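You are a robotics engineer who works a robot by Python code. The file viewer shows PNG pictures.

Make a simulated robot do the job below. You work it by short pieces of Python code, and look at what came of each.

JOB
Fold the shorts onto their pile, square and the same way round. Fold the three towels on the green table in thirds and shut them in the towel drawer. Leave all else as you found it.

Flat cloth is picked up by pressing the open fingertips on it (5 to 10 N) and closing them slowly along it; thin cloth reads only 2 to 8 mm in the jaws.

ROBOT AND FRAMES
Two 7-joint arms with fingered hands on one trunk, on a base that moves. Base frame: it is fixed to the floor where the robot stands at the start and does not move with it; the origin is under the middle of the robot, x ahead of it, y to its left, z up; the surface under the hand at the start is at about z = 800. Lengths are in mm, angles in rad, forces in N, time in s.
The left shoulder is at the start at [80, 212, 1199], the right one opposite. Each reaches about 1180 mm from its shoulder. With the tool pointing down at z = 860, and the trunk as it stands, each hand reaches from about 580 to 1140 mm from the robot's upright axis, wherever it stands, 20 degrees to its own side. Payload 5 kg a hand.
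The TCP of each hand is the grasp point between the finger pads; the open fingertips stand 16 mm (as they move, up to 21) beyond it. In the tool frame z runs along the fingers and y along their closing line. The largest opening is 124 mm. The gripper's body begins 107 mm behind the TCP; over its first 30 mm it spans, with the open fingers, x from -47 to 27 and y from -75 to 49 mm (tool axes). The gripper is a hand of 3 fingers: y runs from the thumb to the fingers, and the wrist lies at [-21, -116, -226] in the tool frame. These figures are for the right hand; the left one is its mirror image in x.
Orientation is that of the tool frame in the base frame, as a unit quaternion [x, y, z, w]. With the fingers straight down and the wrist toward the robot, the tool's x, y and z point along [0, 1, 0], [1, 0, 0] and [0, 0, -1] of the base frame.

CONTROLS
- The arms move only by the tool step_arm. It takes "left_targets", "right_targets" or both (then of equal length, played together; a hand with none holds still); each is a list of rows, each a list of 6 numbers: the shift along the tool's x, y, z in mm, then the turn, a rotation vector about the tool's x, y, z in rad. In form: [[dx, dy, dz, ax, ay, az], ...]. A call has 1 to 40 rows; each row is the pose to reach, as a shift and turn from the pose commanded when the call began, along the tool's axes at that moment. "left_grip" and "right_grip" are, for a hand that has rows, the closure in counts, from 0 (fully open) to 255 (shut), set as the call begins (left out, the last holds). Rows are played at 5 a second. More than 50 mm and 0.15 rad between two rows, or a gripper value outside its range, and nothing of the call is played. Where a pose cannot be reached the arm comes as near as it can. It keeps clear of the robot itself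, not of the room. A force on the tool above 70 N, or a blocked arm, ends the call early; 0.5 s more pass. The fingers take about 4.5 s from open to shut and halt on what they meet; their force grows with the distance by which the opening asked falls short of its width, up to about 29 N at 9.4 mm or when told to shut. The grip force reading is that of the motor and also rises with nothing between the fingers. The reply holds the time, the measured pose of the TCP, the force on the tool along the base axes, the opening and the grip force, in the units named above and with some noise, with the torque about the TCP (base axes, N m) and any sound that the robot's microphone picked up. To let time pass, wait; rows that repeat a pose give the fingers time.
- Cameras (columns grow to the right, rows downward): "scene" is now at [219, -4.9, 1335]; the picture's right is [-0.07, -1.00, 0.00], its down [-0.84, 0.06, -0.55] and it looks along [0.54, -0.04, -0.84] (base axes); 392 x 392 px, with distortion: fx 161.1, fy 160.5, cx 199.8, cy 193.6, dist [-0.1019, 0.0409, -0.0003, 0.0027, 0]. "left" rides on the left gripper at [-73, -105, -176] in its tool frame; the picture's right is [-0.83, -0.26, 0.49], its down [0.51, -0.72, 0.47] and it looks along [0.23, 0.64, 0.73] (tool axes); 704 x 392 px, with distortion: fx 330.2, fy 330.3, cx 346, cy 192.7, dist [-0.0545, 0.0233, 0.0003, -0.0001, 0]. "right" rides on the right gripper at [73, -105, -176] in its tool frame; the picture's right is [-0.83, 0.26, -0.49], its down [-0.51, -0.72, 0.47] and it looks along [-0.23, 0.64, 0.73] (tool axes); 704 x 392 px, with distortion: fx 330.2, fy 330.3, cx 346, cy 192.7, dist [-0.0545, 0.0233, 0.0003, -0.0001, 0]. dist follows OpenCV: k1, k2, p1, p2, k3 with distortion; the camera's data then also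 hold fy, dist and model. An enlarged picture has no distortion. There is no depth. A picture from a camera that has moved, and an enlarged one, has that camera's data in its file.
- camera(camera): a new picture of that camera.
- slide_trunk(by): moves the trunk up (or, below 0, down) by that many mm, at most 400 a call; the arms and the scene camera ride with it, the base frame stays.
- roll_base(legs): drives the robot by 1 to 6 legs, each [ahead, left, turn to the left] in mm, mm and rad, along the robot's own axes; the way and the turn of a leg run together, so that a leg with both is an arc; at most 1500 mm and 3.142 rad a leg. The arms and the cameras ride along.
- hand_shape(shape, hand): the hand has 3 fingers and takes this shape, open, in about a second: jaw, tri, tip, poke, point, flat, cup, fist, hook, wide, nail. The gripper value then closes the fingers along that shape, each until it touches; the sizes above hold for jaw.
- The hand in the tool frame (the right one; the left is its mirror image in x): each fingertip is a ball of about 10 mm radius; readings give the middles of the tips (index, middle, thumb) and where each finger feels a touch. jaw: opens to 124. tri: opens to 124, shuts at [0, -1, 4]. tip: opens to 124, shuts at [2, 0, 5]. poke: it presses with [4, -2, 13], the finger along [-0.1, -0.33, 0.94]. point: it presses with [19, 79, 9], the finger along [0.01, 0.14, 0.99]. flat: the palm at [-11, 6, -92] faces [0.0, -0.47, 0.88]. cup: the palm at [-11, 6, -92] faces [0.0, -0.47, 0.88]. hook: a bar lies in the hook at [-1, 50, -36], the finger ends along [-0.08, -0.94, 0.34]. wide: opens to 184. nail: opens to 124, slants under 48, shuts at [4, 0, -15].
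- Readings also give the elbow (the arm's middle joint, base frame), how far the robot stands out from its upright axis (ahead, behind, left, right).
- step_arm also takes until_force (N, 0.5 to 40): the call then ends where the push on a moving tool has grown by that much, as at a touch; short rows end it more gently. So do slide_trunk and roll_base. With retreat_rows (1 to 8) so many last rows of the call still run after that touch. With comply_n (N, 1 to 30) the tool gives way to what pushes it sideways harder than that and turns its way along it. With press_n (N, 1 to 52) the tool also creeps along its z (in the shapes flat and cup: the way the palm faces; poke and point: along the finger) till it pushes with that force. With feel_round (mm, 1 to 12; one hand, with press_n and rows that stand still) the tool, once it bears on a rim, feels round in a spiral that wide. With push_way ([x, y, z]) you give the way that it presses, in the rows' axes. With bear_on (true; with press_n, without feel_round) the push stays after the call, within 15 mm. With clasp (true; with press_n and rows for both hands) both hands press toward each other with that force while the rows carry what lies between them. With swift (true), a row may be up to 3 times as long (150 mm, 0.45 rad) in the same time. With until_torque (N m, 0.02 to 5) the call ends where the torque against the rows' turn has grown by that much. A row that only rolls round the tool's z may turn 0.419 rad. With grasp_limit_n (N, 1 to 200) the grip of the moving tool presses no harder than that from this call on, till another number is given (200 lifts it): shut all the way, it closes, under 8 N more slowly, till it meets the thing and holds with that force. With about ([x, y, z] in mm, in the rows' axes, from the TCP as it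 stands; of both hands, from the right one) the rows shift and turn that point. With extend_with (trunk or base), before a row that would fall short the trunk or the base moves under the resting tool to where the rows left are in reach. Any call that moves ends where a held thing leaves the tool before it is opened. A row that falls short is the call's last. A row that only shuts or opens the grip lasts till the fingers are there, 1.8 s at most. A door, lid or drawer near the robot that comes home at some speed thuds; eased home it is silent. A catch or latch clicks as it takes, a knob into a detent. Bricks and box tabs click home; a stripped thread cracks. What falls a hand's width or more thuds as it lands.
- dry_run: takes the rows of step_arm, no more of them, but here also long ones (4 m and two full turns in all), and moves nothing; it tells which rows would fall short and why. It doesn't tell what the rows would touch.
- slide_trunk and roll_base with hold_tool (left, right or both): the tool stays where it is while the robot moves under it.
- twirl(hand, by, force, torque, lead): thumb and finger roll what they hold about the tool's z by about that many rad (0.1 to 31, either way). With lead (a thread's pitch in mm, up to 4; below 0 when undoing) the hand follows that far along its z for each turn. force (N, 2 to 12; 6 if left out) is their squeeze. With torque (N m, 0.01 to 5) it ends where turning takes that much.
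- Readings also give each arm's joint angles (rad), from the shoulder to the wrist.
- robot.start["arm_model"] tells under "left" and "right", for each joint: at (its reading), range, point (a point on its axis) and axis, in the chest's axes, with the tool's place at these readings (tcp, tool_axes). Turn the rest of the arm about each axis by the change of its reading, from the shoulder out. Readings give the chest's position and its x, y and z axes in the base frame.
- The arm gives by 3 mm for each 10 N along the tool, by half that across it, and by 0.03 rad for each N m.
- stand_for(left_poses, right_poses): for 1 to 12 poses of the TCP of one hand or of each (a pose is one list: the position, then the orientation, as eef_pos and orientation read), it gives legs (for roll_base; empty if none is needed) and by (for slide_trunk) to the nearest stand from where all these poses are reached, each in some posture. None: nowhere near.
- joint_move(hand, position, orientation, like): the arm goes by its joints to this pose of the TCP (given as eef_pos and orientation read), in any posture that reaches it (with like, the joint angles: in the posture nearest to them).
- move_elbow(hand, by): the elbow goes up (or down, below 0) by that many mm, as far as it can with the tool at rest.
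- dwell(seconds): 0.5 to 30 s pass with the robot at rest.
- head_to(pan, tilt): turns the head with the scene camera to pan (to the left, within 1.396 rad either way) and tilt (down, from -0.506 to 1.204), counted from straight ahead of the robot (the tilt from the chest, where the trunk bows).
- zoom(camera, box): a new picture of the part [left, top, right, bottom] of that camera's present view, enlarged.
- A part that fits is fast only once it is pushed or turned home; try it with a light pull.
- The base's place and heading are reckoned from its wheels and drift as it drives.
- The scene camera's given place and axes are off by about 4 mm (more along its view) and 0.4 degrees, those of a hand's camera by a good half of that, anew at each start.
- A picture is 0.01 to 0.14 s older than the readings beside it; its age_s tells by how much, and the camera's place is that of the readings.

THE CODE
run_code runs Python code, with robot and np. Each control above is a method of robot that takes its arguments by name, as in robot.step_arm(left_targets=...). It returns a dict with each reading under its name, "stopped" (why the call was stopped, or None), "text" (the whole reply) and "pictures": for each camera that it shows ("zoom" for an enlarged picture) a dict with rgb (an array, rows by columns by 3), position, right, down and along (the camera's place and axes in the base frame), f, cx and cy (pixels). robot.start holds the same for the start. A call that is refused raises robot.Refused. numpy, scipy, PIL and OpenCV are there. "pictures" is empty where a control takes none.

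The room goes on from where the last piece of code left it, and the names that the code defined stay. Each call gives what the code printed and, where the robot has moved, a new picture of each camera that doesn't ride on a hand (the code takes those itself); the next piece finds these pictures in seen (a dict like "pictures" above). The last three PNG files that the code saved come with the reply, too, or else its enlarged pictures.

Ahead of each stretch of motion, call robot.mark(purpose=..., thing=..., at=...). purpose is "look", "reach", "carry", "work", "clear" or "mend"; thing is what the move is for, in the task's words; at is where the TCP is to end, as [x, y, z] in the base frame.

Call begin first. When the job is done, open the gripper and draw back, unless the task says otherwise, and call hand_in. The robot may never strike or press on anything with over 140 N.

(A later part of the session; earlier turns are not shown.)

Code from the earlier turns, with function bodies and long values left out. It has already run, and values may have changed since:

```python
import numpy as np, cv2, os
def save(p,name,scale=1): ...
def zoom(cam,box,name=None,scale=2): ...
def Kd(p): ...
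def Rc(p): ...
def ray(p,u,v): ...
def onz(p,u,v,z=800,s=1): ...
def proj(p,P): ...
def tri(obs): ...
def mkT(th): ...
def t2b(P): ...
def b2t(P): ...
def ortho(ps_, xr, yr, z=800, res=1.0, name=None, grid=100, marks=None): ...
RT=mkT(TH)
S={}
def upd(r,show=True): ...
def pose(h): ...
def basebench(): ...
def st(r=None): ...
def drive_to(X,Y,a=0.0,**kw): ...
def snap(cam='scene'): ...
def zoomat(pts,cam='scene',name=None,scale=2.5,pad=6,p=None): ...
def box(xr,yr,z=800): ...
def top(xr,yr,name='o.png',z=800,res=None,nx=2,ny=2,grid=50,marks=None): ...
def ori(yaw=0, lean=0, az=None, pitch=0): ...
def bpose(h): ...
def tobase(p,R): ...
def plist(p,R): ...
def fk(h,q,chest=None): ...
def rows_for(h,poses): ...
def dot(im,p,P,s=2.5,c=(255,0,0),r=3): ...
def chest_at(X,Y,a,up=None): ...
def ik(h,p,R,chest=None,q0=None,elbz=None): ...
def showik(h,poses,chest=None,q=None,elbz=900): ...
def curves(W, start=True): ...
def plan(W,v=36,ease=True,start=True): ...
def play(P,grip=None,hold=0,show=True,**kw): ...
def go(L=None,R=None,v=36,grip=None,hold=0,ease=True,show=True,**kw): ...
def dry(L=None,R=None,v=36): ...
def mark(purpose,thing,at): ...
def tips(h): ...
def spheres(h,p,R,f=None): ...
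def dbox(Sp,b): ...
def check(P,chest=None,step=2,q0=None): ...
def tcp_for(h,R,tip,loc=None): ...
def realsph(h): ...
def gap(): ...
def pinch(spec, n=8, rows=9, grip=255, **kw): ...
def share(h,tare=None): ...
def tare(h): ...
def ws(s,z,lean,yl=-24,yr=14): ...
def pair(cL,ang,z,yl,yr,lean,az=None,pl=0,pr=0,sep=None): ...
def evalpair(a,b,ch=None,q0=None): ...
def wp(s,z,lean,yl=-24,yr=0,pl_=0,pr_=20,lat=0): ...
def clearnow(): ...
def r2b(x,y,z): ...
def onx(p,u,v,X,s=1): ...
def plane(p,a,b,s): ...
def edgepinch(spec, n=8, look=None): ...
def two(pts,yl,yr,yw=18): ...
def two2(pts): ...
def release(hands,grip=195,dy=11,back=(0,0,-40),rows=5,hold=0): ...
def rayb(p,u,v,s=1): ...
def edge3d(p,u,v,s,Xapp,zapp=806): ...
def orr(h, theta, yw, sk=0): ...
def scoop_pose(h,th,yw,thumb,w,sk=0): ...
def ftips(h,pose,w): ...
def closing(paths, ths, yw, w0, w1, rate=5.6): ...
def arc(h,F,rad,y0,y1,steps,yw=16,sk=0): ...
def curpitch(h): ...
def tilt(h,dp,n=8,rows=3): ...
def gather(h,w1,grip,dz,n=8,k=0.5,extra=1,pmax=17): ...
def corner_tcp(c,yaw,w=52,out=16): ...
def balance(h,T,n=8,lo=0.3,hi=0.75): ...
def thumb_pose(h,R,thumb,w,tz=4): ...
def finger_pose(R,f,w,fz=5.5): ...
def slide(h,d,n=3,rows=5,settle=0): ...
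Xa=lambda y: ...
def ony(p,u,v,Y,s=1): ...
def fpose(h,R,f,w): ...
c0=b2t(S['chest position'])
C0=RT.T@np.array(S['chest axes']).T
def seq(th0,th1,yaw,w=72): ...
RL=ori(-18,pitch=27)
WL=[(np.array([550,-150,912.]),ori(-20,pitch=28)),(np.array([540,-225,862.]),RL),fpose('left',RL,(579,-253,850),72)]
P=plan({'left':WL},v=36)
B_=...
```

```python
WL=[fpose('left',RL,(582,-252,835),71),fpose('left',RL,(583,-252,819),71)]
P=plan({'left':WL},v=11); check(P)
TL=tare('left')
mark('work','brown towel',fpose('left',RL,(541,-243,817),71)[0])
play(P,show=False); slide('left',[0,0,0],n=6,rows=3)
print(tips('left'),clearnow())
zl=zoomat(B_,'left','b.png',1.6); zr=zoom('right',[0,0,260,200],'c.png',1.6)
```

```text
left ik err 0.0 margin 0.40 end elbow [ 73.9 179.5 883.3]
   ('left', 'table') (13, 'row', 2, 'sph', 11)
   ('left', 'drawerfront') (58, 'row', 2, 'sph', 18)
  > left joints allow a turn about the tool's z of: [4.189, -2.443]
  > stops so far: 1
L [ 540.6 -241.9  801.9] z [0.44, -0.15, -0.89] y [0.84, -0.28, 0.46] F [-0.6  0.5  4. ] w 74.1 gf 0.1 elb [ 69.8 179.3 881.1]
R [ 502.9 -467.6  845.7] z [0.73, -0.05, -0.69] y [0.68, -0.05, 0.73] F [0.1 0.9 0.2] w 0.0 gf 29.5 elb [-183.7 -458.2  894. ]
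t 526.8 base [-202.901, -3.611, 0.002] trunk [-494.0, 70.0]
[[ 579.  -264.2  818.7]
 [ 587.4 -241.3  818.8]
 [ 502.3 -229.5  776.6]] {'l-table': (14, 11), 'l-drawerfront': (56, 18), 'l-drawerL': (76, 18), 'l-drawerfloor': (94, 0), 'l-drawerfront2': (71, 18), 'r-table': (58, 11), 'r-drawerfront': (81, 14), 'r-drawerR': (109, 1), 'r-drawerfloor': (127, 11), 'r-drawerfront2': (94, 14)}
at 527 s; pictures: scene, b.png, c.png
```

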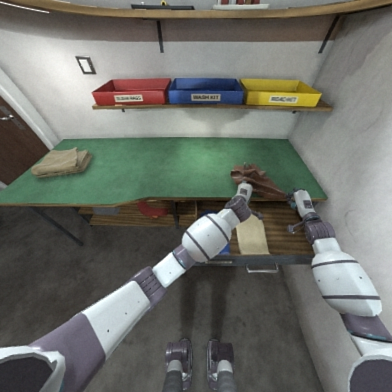

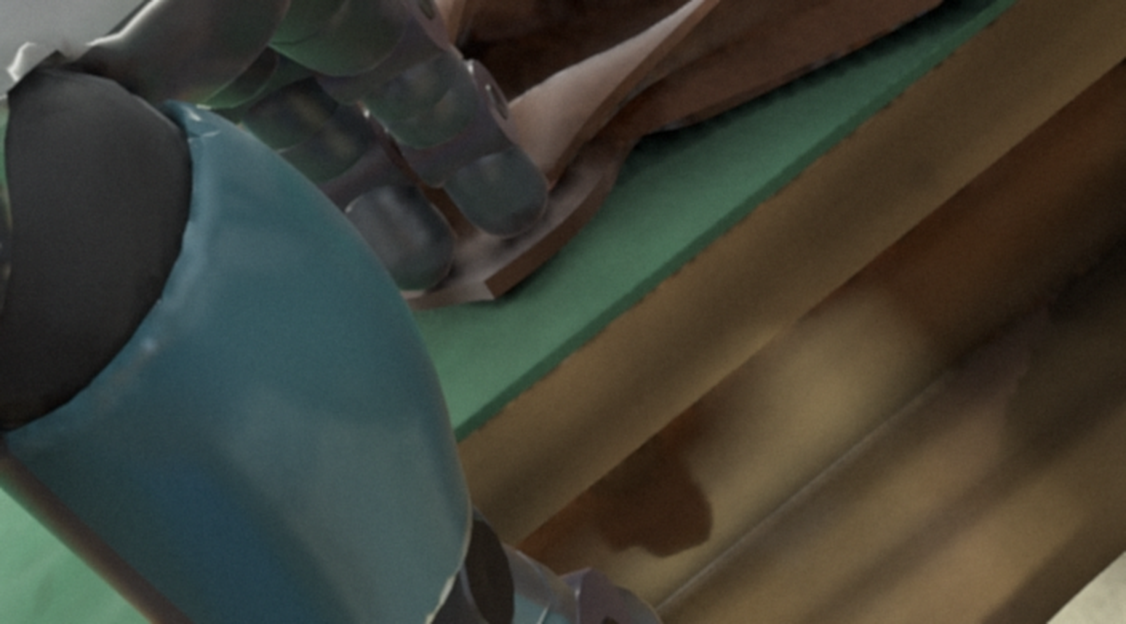

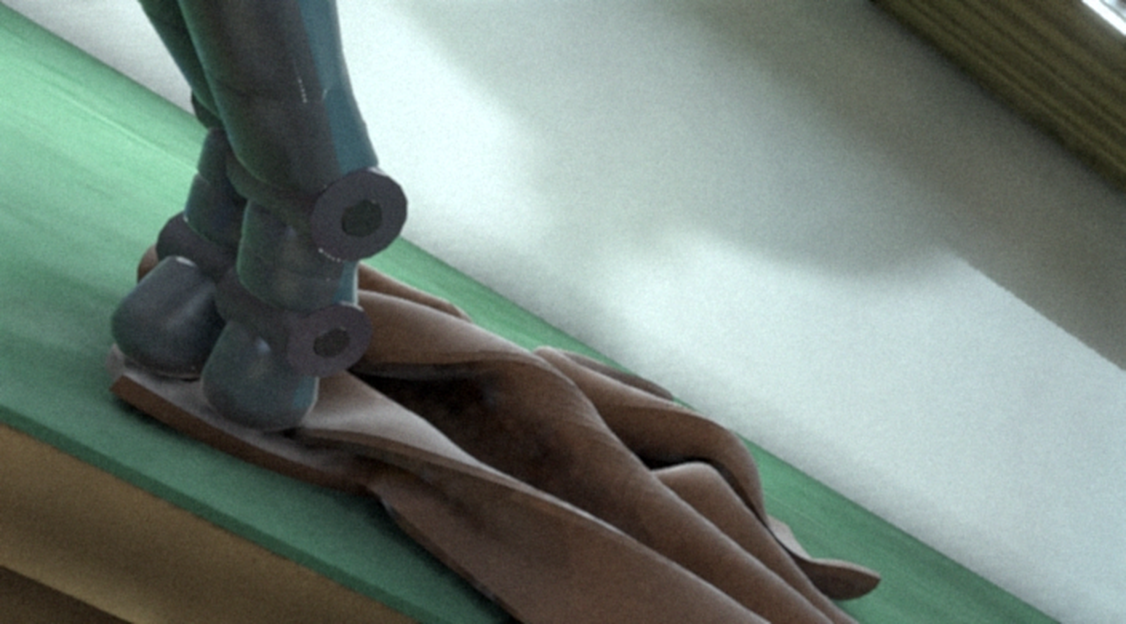

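```python
slide('left',[-41,0,0],n=6.5,rows=7)
print(tips('left'),clearnow())
B_=box((490,610),(-320,-190),810)
zl=zoomat(B_,'left','b.png',1.6); zr=zoom('right',[0,0,260,200],'c.png',1.6)
```

```text
> left joints allow a turn about the tool's z of: [4.538, -2.443]
  > stops so far: 1
L [ 502.6 -241.8  801.1] z [0.44, -0.15, -0.88] y [0.84, -0.27, 0.47] F [4.7 1.1 7.8] w 74.1 gf 0.0 elb [ 39.9 184.  867. ]
R [ 503.  -467.6  845.6] z [0.73, -0.05, -0.69] y [0.68, -0.05, 0.73] F [0.1 0.9 0.7] w 0.0 gf 28.6 elb [-183.7 -458.2  894. ]
t 528.6 base [-202.901, -3.611, 0.002] trunk [-494.0, 70.0]
[[ 541.6 -262.8  818.6]
 [ 549.3 -241.1  818.2]
 [ 464.4 -229.5  775.6]] {'l-table': (25, 3), 'l-drawerfront': (48, 18), 'l-drawerL': (70, 18), 'l-drawerfloor': (94, 0), 'l-drawerfront2': (65, 18), 'r-table': (58, 11), 'r-drawerfront': (81, 14), 'r-drawerR': (109, 1), 'r-drawerfloor': (127, 11), 'r-drawerfront2': (94, 14)}
at 529 s; pictures: scene, b.png, c.png
```

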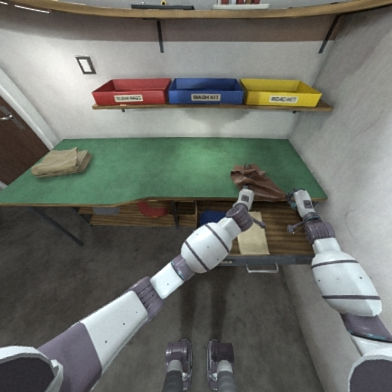

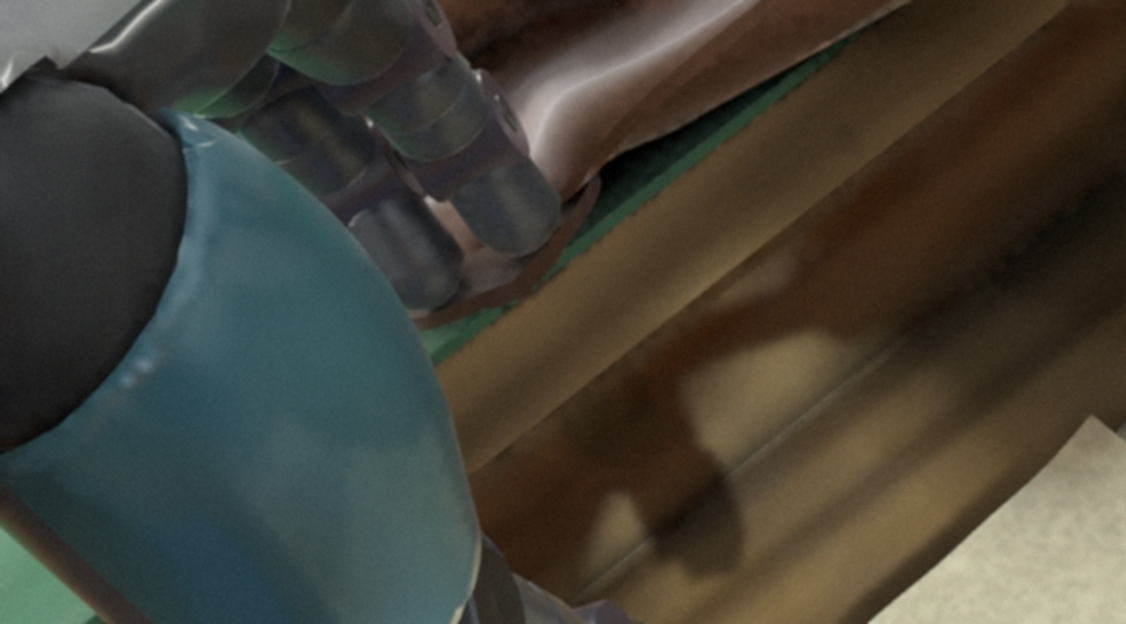

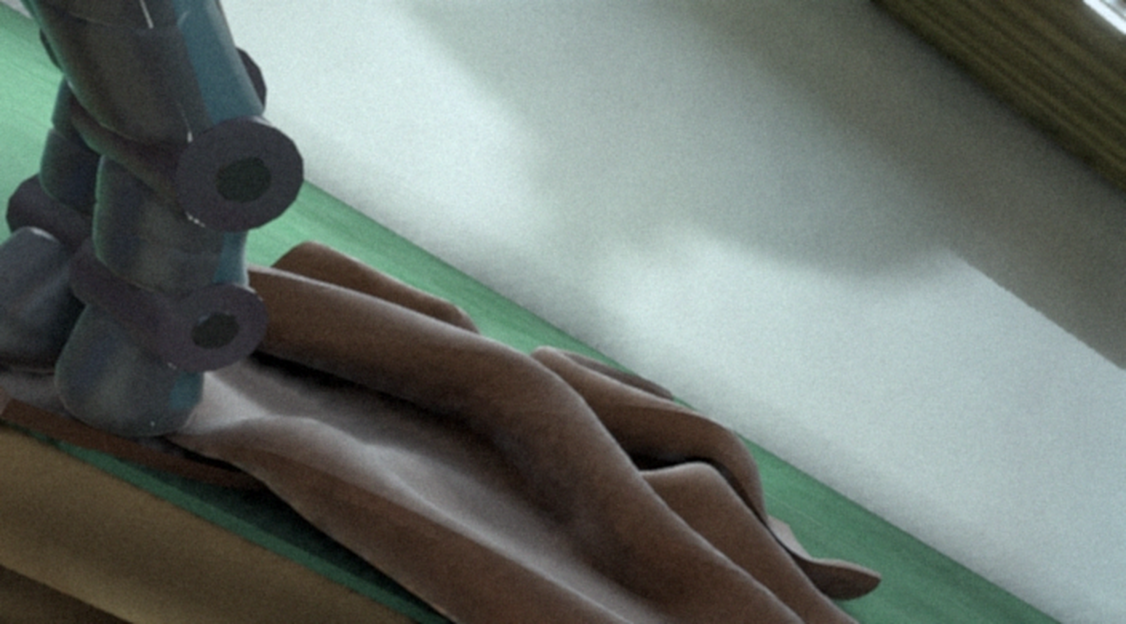

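```python
p,R=bpose('left')
WL=[(p+[0,0,17],RL),(p+[18,-2,25],RL),(p+[42,-3,22],RL)]
P=plan({'left':WL},v=16); check(P)
mark('mend','brown towel',p+[42,-3,0]); play(P)
print(tips('left'),clearnow())
B_=box((500,620),(-320,-190),810)
zl=zoomat(B_,'left','b.png',1.6); zr=zoom('right',[0,0,260,200],'c.png',1.6)
ortho([snap('left'),zl],(490,640),(-370,-170),z=810,res=0.2,name='a.png',grid=25);
```

```text
left ik err 0.0 margin 0.38 end elbow [ 77.2 172.8 885.8]
   ('left', 'table') (18, 'row', 5, 'sph', 11)
   ('left', 'drawerfront') (55, 'row', 0, 'sph', 18)
  > left joints allow a turn about the tool's z of: [4.189, -2.443]
  > stops so far: 1
L [ 543.2 -246.   819. ] z [0.42, -0.13, -0.9] y [0.85, -0.28, 0.44] F [-0.3 -0.5  1.1] w 73.5 gf 0.0 elb [ 78.  171.2 886. ]
R [ 503.2 -467.9  845.8] z [0.73, -0.05, -0.69] y [0.68, -0.05, 0.73] F [-0.2  0.8  0.7] w 0.0 gf 29.2 elb [-183.7 -458.2  894. ]
t 530.4 base [-202.943, -3.702, 0.002] trunk [-494.0, 70.0]
[[ 582.  -267.8  835.2]
 [ 589.  -244.2  835.1]
 [ 504.3 -233.5  794.7]] {'l-table': (17, 11), 'l-drawerfront': (72, 18), 'l-drawerL': (92, 18), 'l-drawerfloor': (111, 0), 'l-drawerfront2': (87, 18), 'r-table': (58, 11), 'r-drawerfront': (80, 17), 'r-drawerR': (109, 1), 'r-drawerfloor': (127, 11), 'r-drawerfront2': (95, 14)}
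at 530 s; pictures: scene, b.png, c.png, a.png
```

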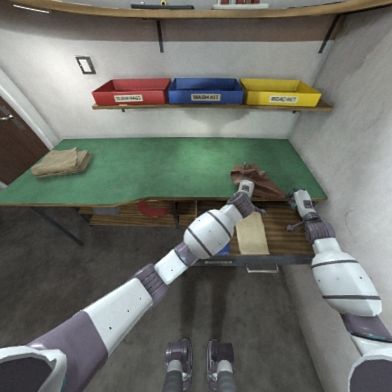

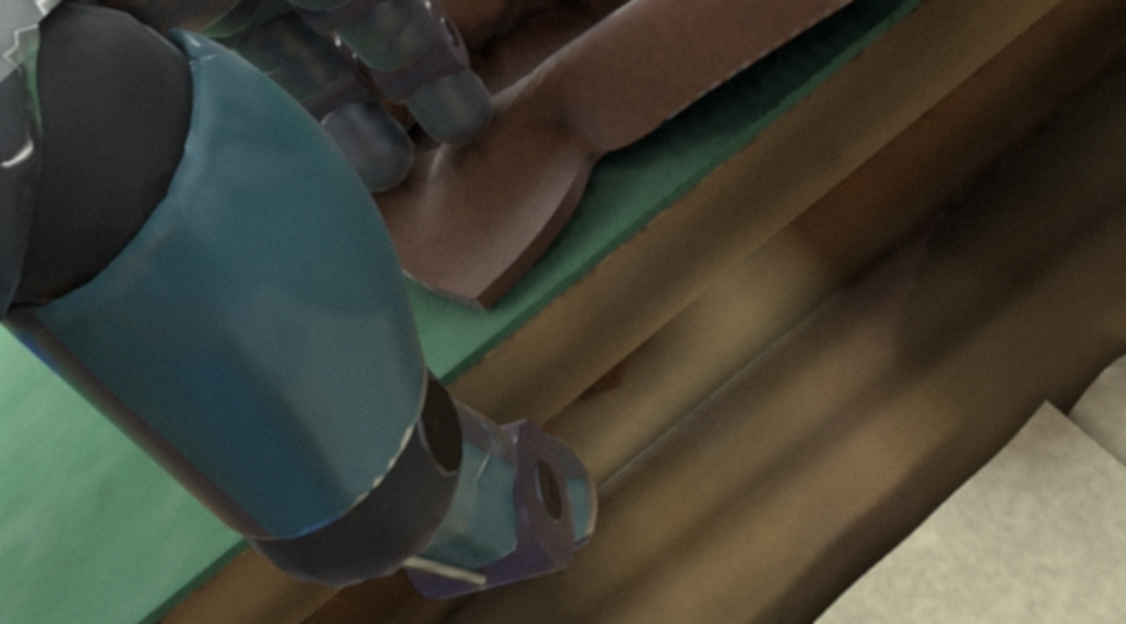

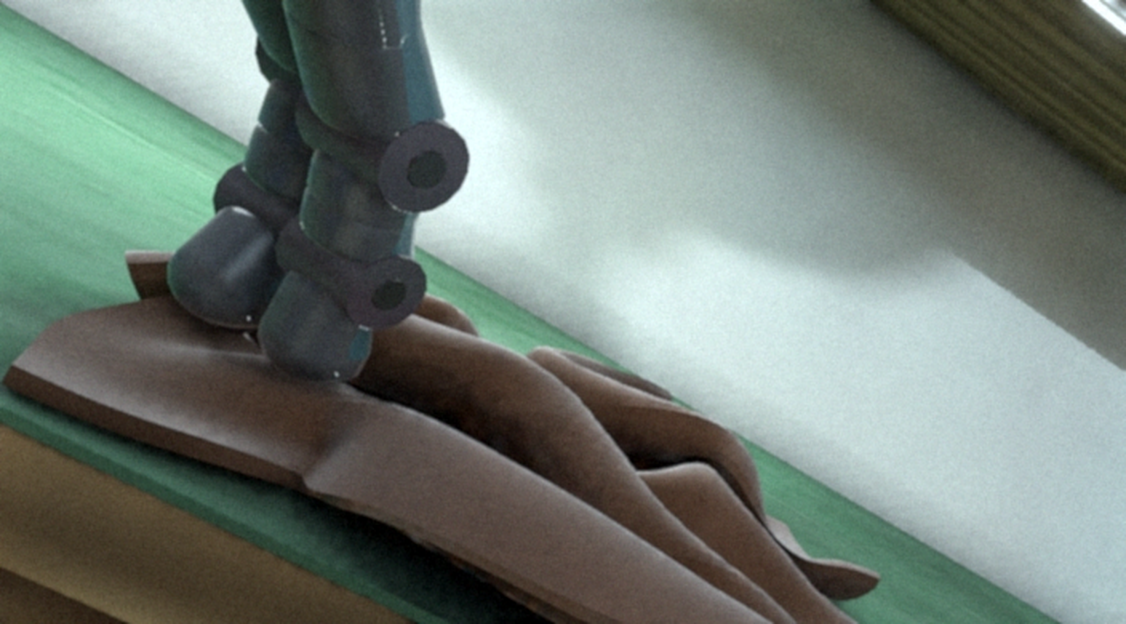

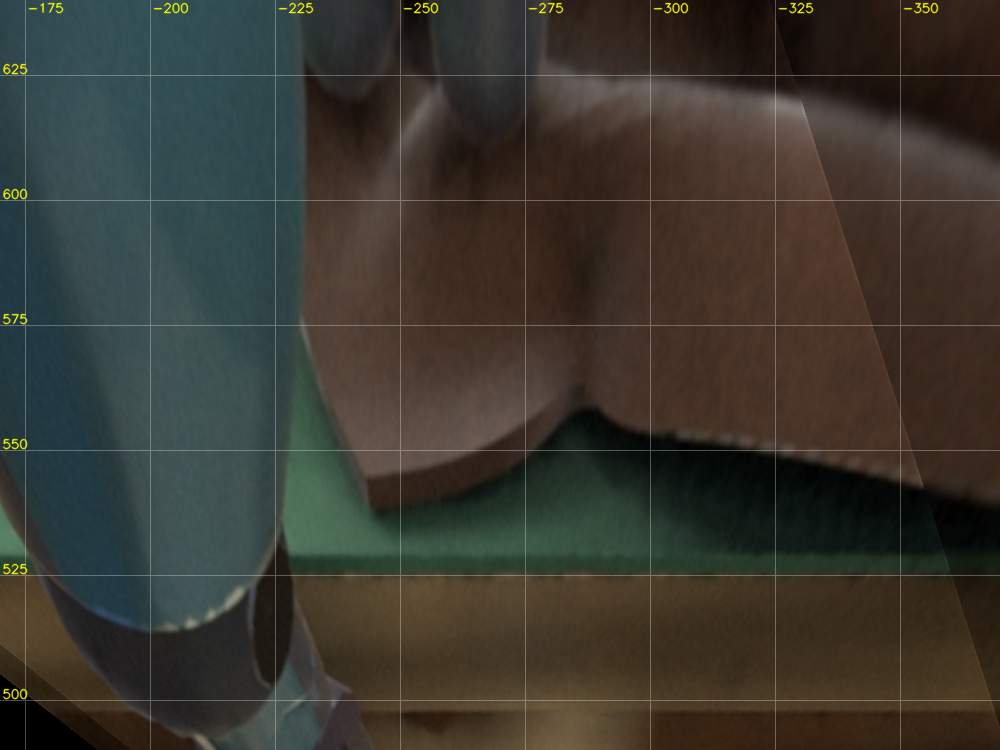

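```python
WL=[fpose('left',RL,(592,-255,829),72),fpose('left',RL,(593,-255,819),72)]
P=plan({'left':WL},v=10); check(P)
mark('work','brown towel',fpose('left',RL,(541,-252,817),72)[0])
play(P,show=False); slide('left',[0,0,0],n=6,rows=2)
print(tips('left'))
if abs(tips('left')[0][2]-818.5)<3.5:
    slide('left',[-54,2,0],n=6,rows=5)
print(tips('left'),clearnow())
B_=box((490,610),(-320,-190),810)
zl=zoomat(B_,'left','b.png',1.6); zr=zoom('right',[0,0,260,200],'c.png',1.6)
ortho([snap('left'),zl],(470,620),(-370,-170),z=810,res=0.2,name='a.png',grid=25);
```

```text
left ik err 0.0 margin 0.38 end elbow [ 76.6 171.3 885.4]
   ('left', 'table') (3, 'row', 1, 'sph', 11)
   ('left', 'drawerfront') (60, 'row', 1, 'sph', 18)
  > left joints allow a turn about the tool's z of: [4.189, -2.443]
  > stops so far: 1
L [ 550.1 -244.   805.7] z [0.44, -0.15, -0.89] y [0.84, -0.28, 0.46] F [-0.6  1.4  6.6] w 74.1 gf 0.1 elb [ 74.6 173.5 883.9]
R [ 502.7 -467.5  846. ] z [0.73, -0.05, -0.69] y [0.68, -0.05, 0.73] F [0.  1.  0.4] w 0.0 gf 28.9 elb [-183.7 -458.2  894. ]
t 531.9 base [-202.901, -3.611, 0.002] trunk [-494.0, 70.0]
[[ 587.9 -265.3  822.9]
 [ 596.7 -242.2  823.1]
 [ 511.8 -231.7  780.4]]
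[[ 587.9 -265.3  822.9]
 [ 596.7 -242.2  823.1]
 [ 511.8 -231.7  780.4]] {'l-table': (5, 11), 'l-drawerfront': (60, 18), 'l-drawerL': (79, 18), 'l-drawerfloor': (98, 0), 'l-drawerfront2': (75, 18), 'r-table': (59, 11), 'r-drawerfront': (81, 14), 'r-drawerR': (109, 1), 'r-drawerfloor': (127, 11), 'r-drawerfront2': (95, 14)}
at 532 s; pictures: scene, b.png, c.png, a.png
```

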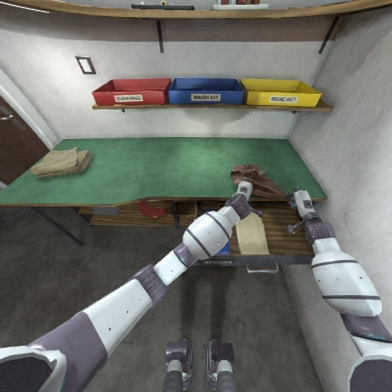

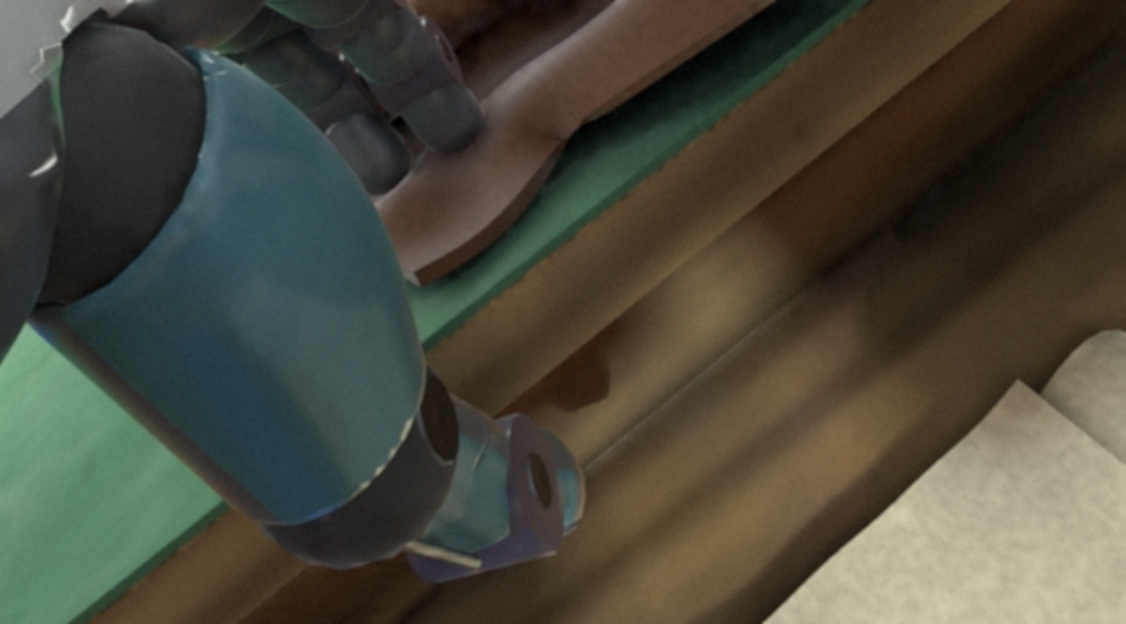

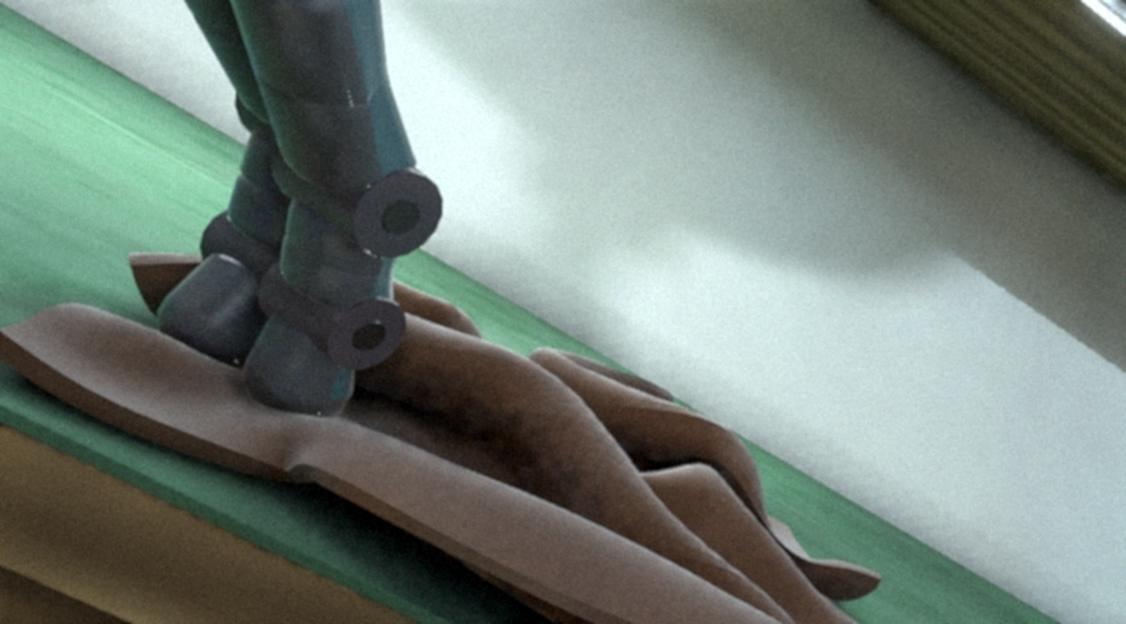

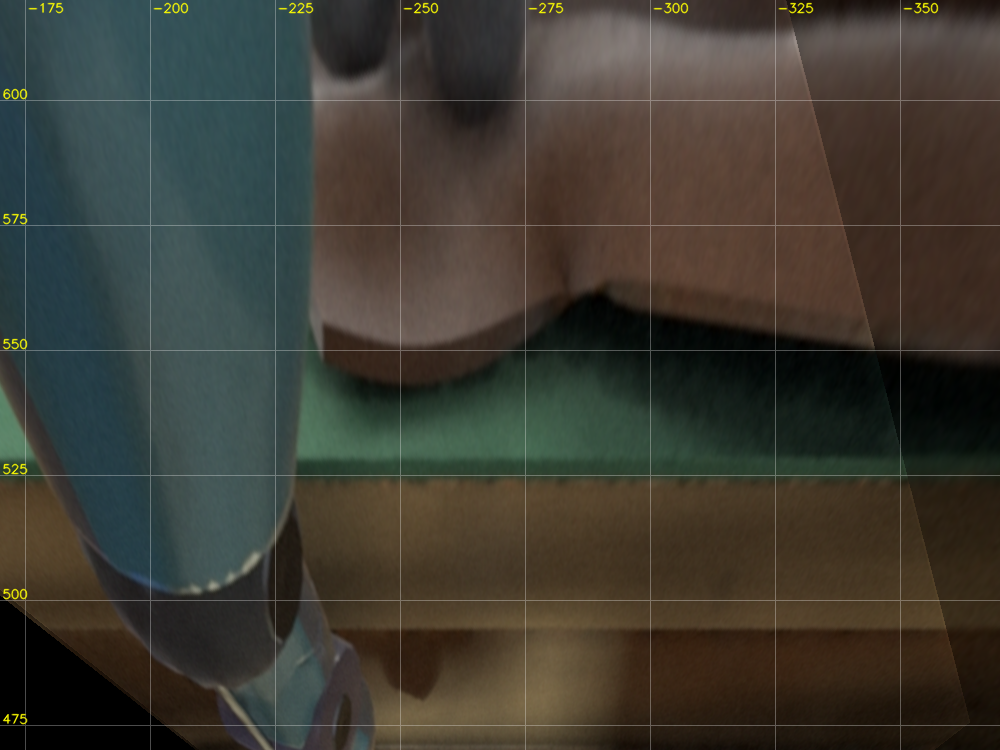

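```python
slide('left',[-53,0,0],n=6.5,rows=5)
print(tips('left'),clearnow())
zl=zoomat(B_,'left','b.png',1.6); zr=zoom('right',[0,0,260,200],'c.png',1.6)
ortho([snap('left'),zl],(470,620),(-370,-170),z=810,res=0.2,name='a.png',grid=25);
```

```text
> left joints allow a turn about the tool's z of: [4.538, -2.443]
  > stops so far: 1
L [ 497.7 -244.5  802.1] z [0.44, -0.15, -0.89] y [0.84, -0.28, 0.46] F [ 3.8 -1.1  5.2] w 76.6 gf 0.1 elb [ 37.  179.7 864.9]
R [ 503.  -467.9  845.7] z [0.73, -0.05, -0.69] y [0.68, -0.05, 0.73] F [-0.2  0.8  0.5] w 0.0 gf 28.7 elb [-183.7 -458.2  894. ]
t 533.4 base [-202.901, -3.611, 0.0] trunk [-494.0, 70.0]
[[ 538.  -266.   818.4]
 [ 544.2 -243.9  818.8]
 [ 459.3 -232.   777. ]] {'l-table': (26, 3), 'l-drawerfront': (49, 18), 'l-drawerL': (72, 18), 'l-drawerfloor': (95, 0), 'l-drawerfront2': (66, 18), 'r-table': (58, 11), 'r-drawerfront': (80, 17), 'r-drawerR': (109, 1), 'r-drawerfloor': (127, 11), 'r-drawerfront2': (95, 14)}
at 534 s; pictures: scene, b.png, c.png, a.png
```

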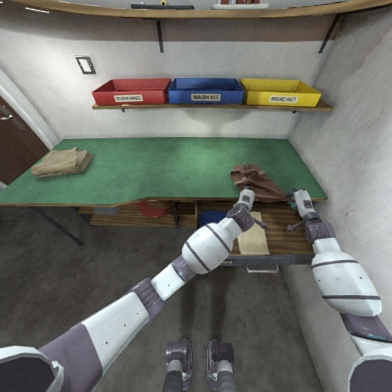

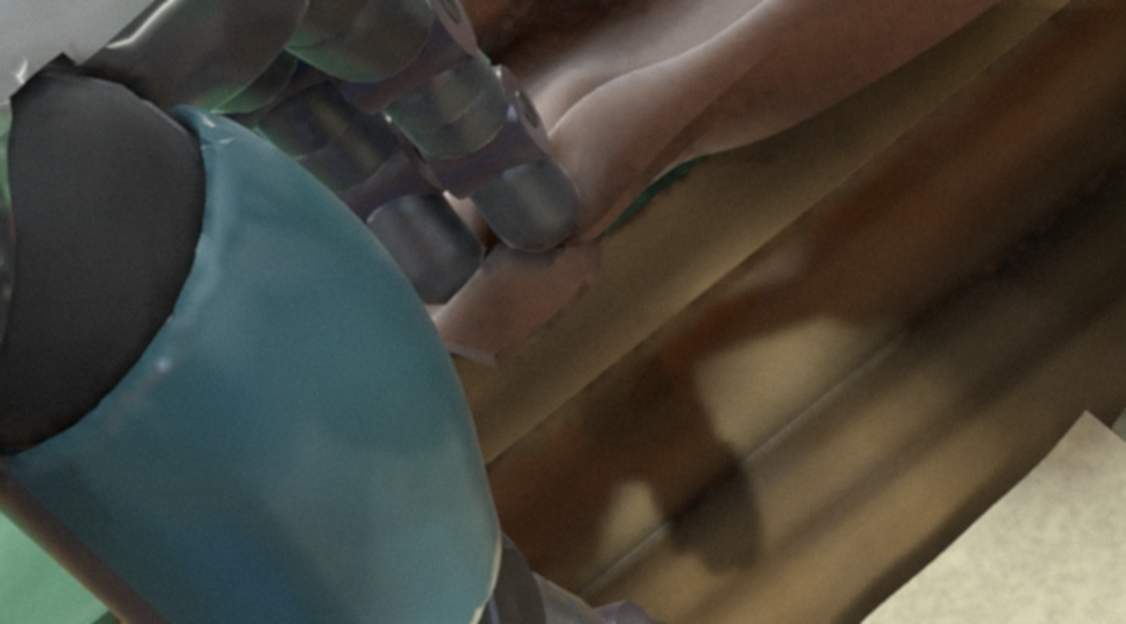

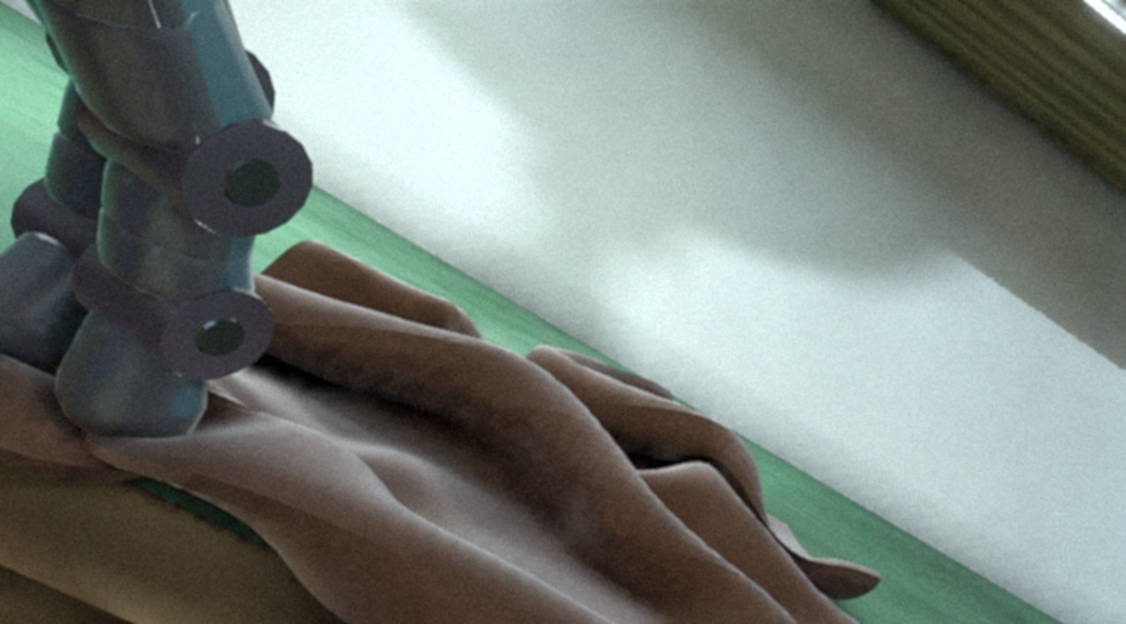

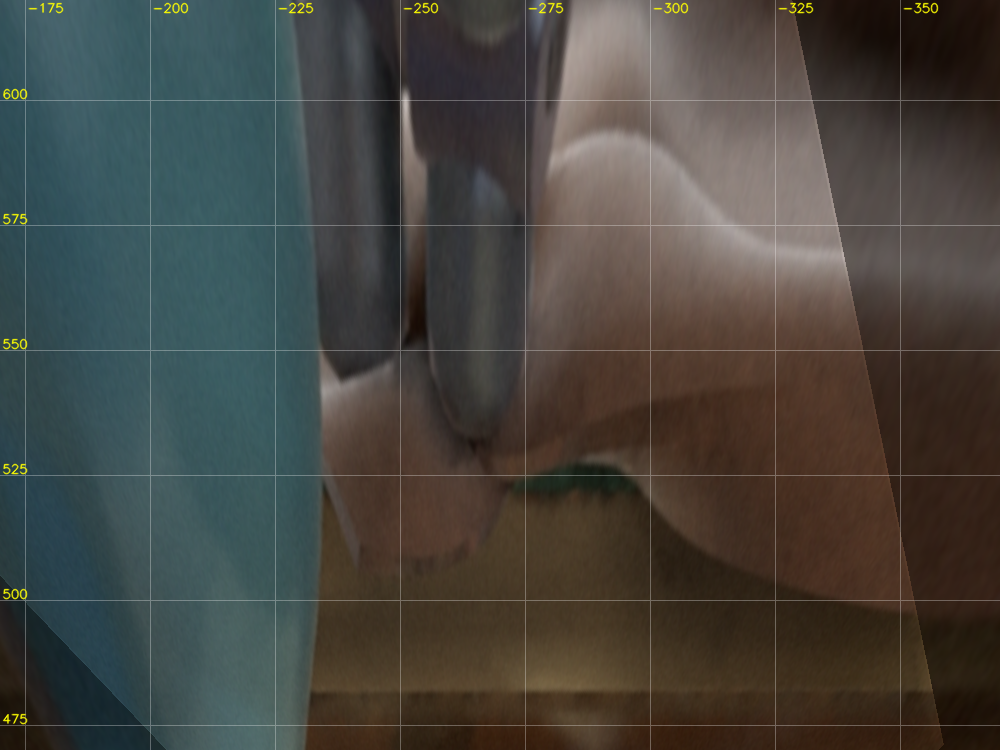

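```python
p,R=bpose('left')
RS=ori(-18,pitch=40)
WL=[(p+[-3,0,9],RL),(p+[-2,-2,20],ori(-18,pitch=29)),thumb_pose('left',ori(-18,pitch=35),(490,-244,781),72),thumb_pose('left',RS,(508,-250,776),72)]
P=plan({'left':WL},v=14); check(P,step=1)
for q in P['left']: print(ftips('left',q,72).tolist())
PC=[thumb_pose('left',RS,t,w) for t,w in (((519,-252,776),72),((519,-252,786),48),((516,-252,800),24),((515,-252,812),0))]
check({'left':PC},step=1)
```

```text
left ik err 0.0 margin 0.36 end elbow [ 29.6 161.2 864. ]
   ('left', 'table') (15, 'row', 7, 'sph', 11)
   ('left', 'drawerfront') (22, 'row', 7, 'sph', 18)
   ('left', 'drawerfront2') (39, 'row', 7, 'sph', 18)
   ('left', 'drawerL') (51, 'row', 7, 'sph', 18)
[[533.0, -266.0, 825.0], [541.0, -243.0, 824.0], [458.0, -232.0, 784.0]]
[[533.0, -268.0, 840.0], [542.0, -244.0, 839.0], [459.0, -234.0, 796.0]]
[[539.0, -271.0, 839.0], [547.0, -247.0, 838.0], [466.0, -238.0, 792.0]]
[[551.0, -274.0, 835.0], [559.0, -250.0, 834.0], [480.0, -241.0, 785.0]]
[[561.0, -276.0, 833.0], [569.0, -253.0, 832.0], [492.0, -244.0, 781.0]]
[[567.0, -279.0, 833.0], [576.0, -255.0, 832.0], [500.0, -247.0, 778.0]]
[[571.0, -280.0, 834.0], [580.0, -256.0, 833.0], [506.0, -249.0, 777.0]]
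[[573.0, -281.0, 834.0], [581.0, -257.0, 834.0], [508.0, -250.0, 776.0]]
left ik err 0.0 margin 0.35 end elbow [ 19.5 172.9 858.9]
   ('left', 'table') (4, 'row', 0, 'sph', 11)
   ('left', 'drawerfront') (24, 'row', 0, 'sph', 18)
   ('left', 'drawerL') (52, 'row', 1, 'sph', 18)
   ('left', 'drawerfront2') (40, 'row', 0, 'sph', 18)
at 534 s; pictures: none, as the robot has not moved
```

```python
WL=[(p+[-3,0,9],RL),(p+[-2,-2,23],ori(-18,pitch=30)),thumb_pose('left',ori(-18,pitch=38),(488,-244,784),74),thumb_pose('left',RS,(506,-249,778),74)]
P=plan({'left':WL},v=14)
mark('reach','brown towel',PC[-1][0]); play(P)
print(tips('left'),clearnow())
zl=zoomat(B_,'left','b.png',1.6); zr=zoom('right',[0,0,260,200],'c.png',1.6)
ortho([snap('left'),zl],(470,620),(-370,-170),z=810,res=0.2,name='a.png',grid=25);
```

```text
> left joints allow a turn about the tool's z of: [1.92, -2.443]
  > stops so far: 1
L [ 537.1 -259.3  808.7] z [0.6, -0.19, -0.77] y [0.74, -0.24, 0.63] F [-0.6 -0.3  0.3] w 73.2 gf 0.0 elb [ 46.  175.8 871. ]
R [ 502.8 -467.7  845.8] z [0.73, -0.05, -0.69] y [0.68, -0.05, 0.73] F [0.1 0.5 0.1] w 0.0 gf 29.5 elb [-183.6 -458.1  895.1]
t 535.6 base [-202.901, -3.611, 0.002] trunk [-494.0, 70.0]
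[[ 571.3 -280.8  834.2]
 [ 578.6 -257.6  833.5]
 [ 504.5 -248.9  775.7]] {'l-table': (17, 11), 'l-drawerfront': (26, 18), 'l-drawerL': (51, 18), 'l-drawerfloor': (95, 11), 'l-drawerfront2': (42, 18), 'r-table': (59, 11), 'r-drawerfront': (80, 17), 'r-drawerR': (109, 1), 'r-drawerfloor': (127, 11), 'r-drawerfront2': (95, 14)}
at 536 s; pictures: scene, b.png, c.png, a.png
```

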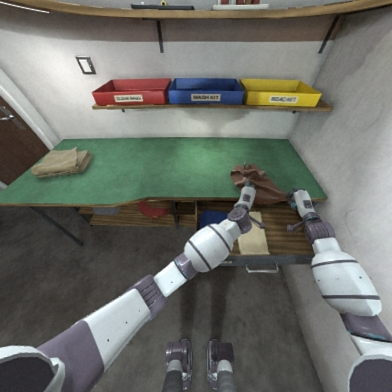

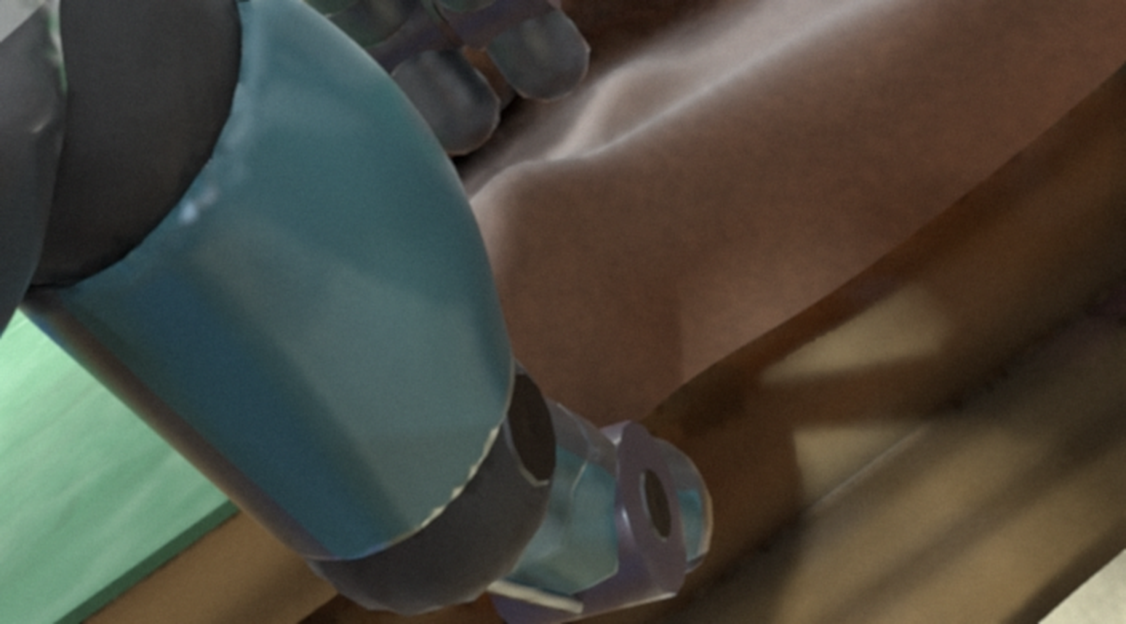

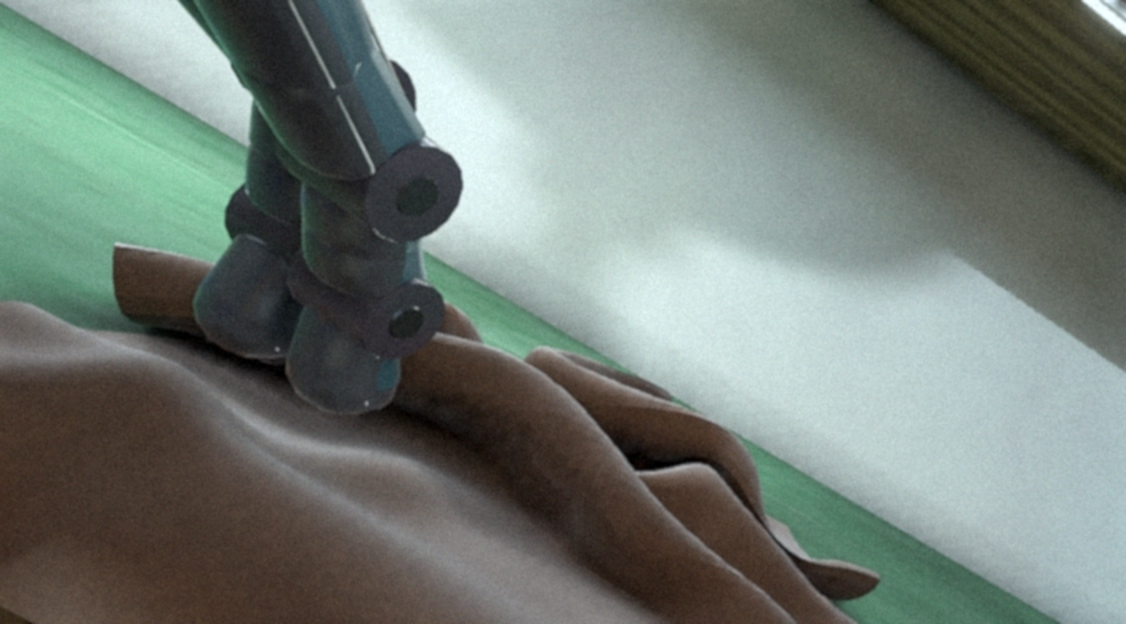

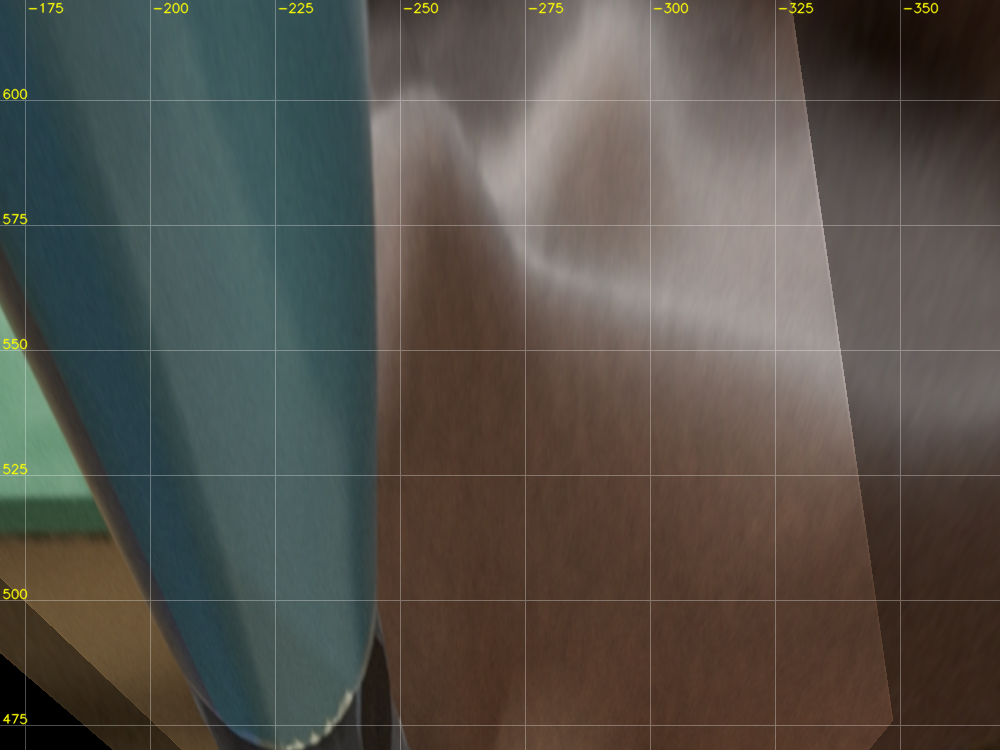

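```python
pl=snap('left'); pr=snap('right'); save(pl,'b.png',1.6); save(pr,'c.png',1.6)
zs=zoomat(box((470,640),(-480,-180),800),'scene','a.png',2.4)
```

```text
at 536 s; pictures: b.png, c.png, a.png
```

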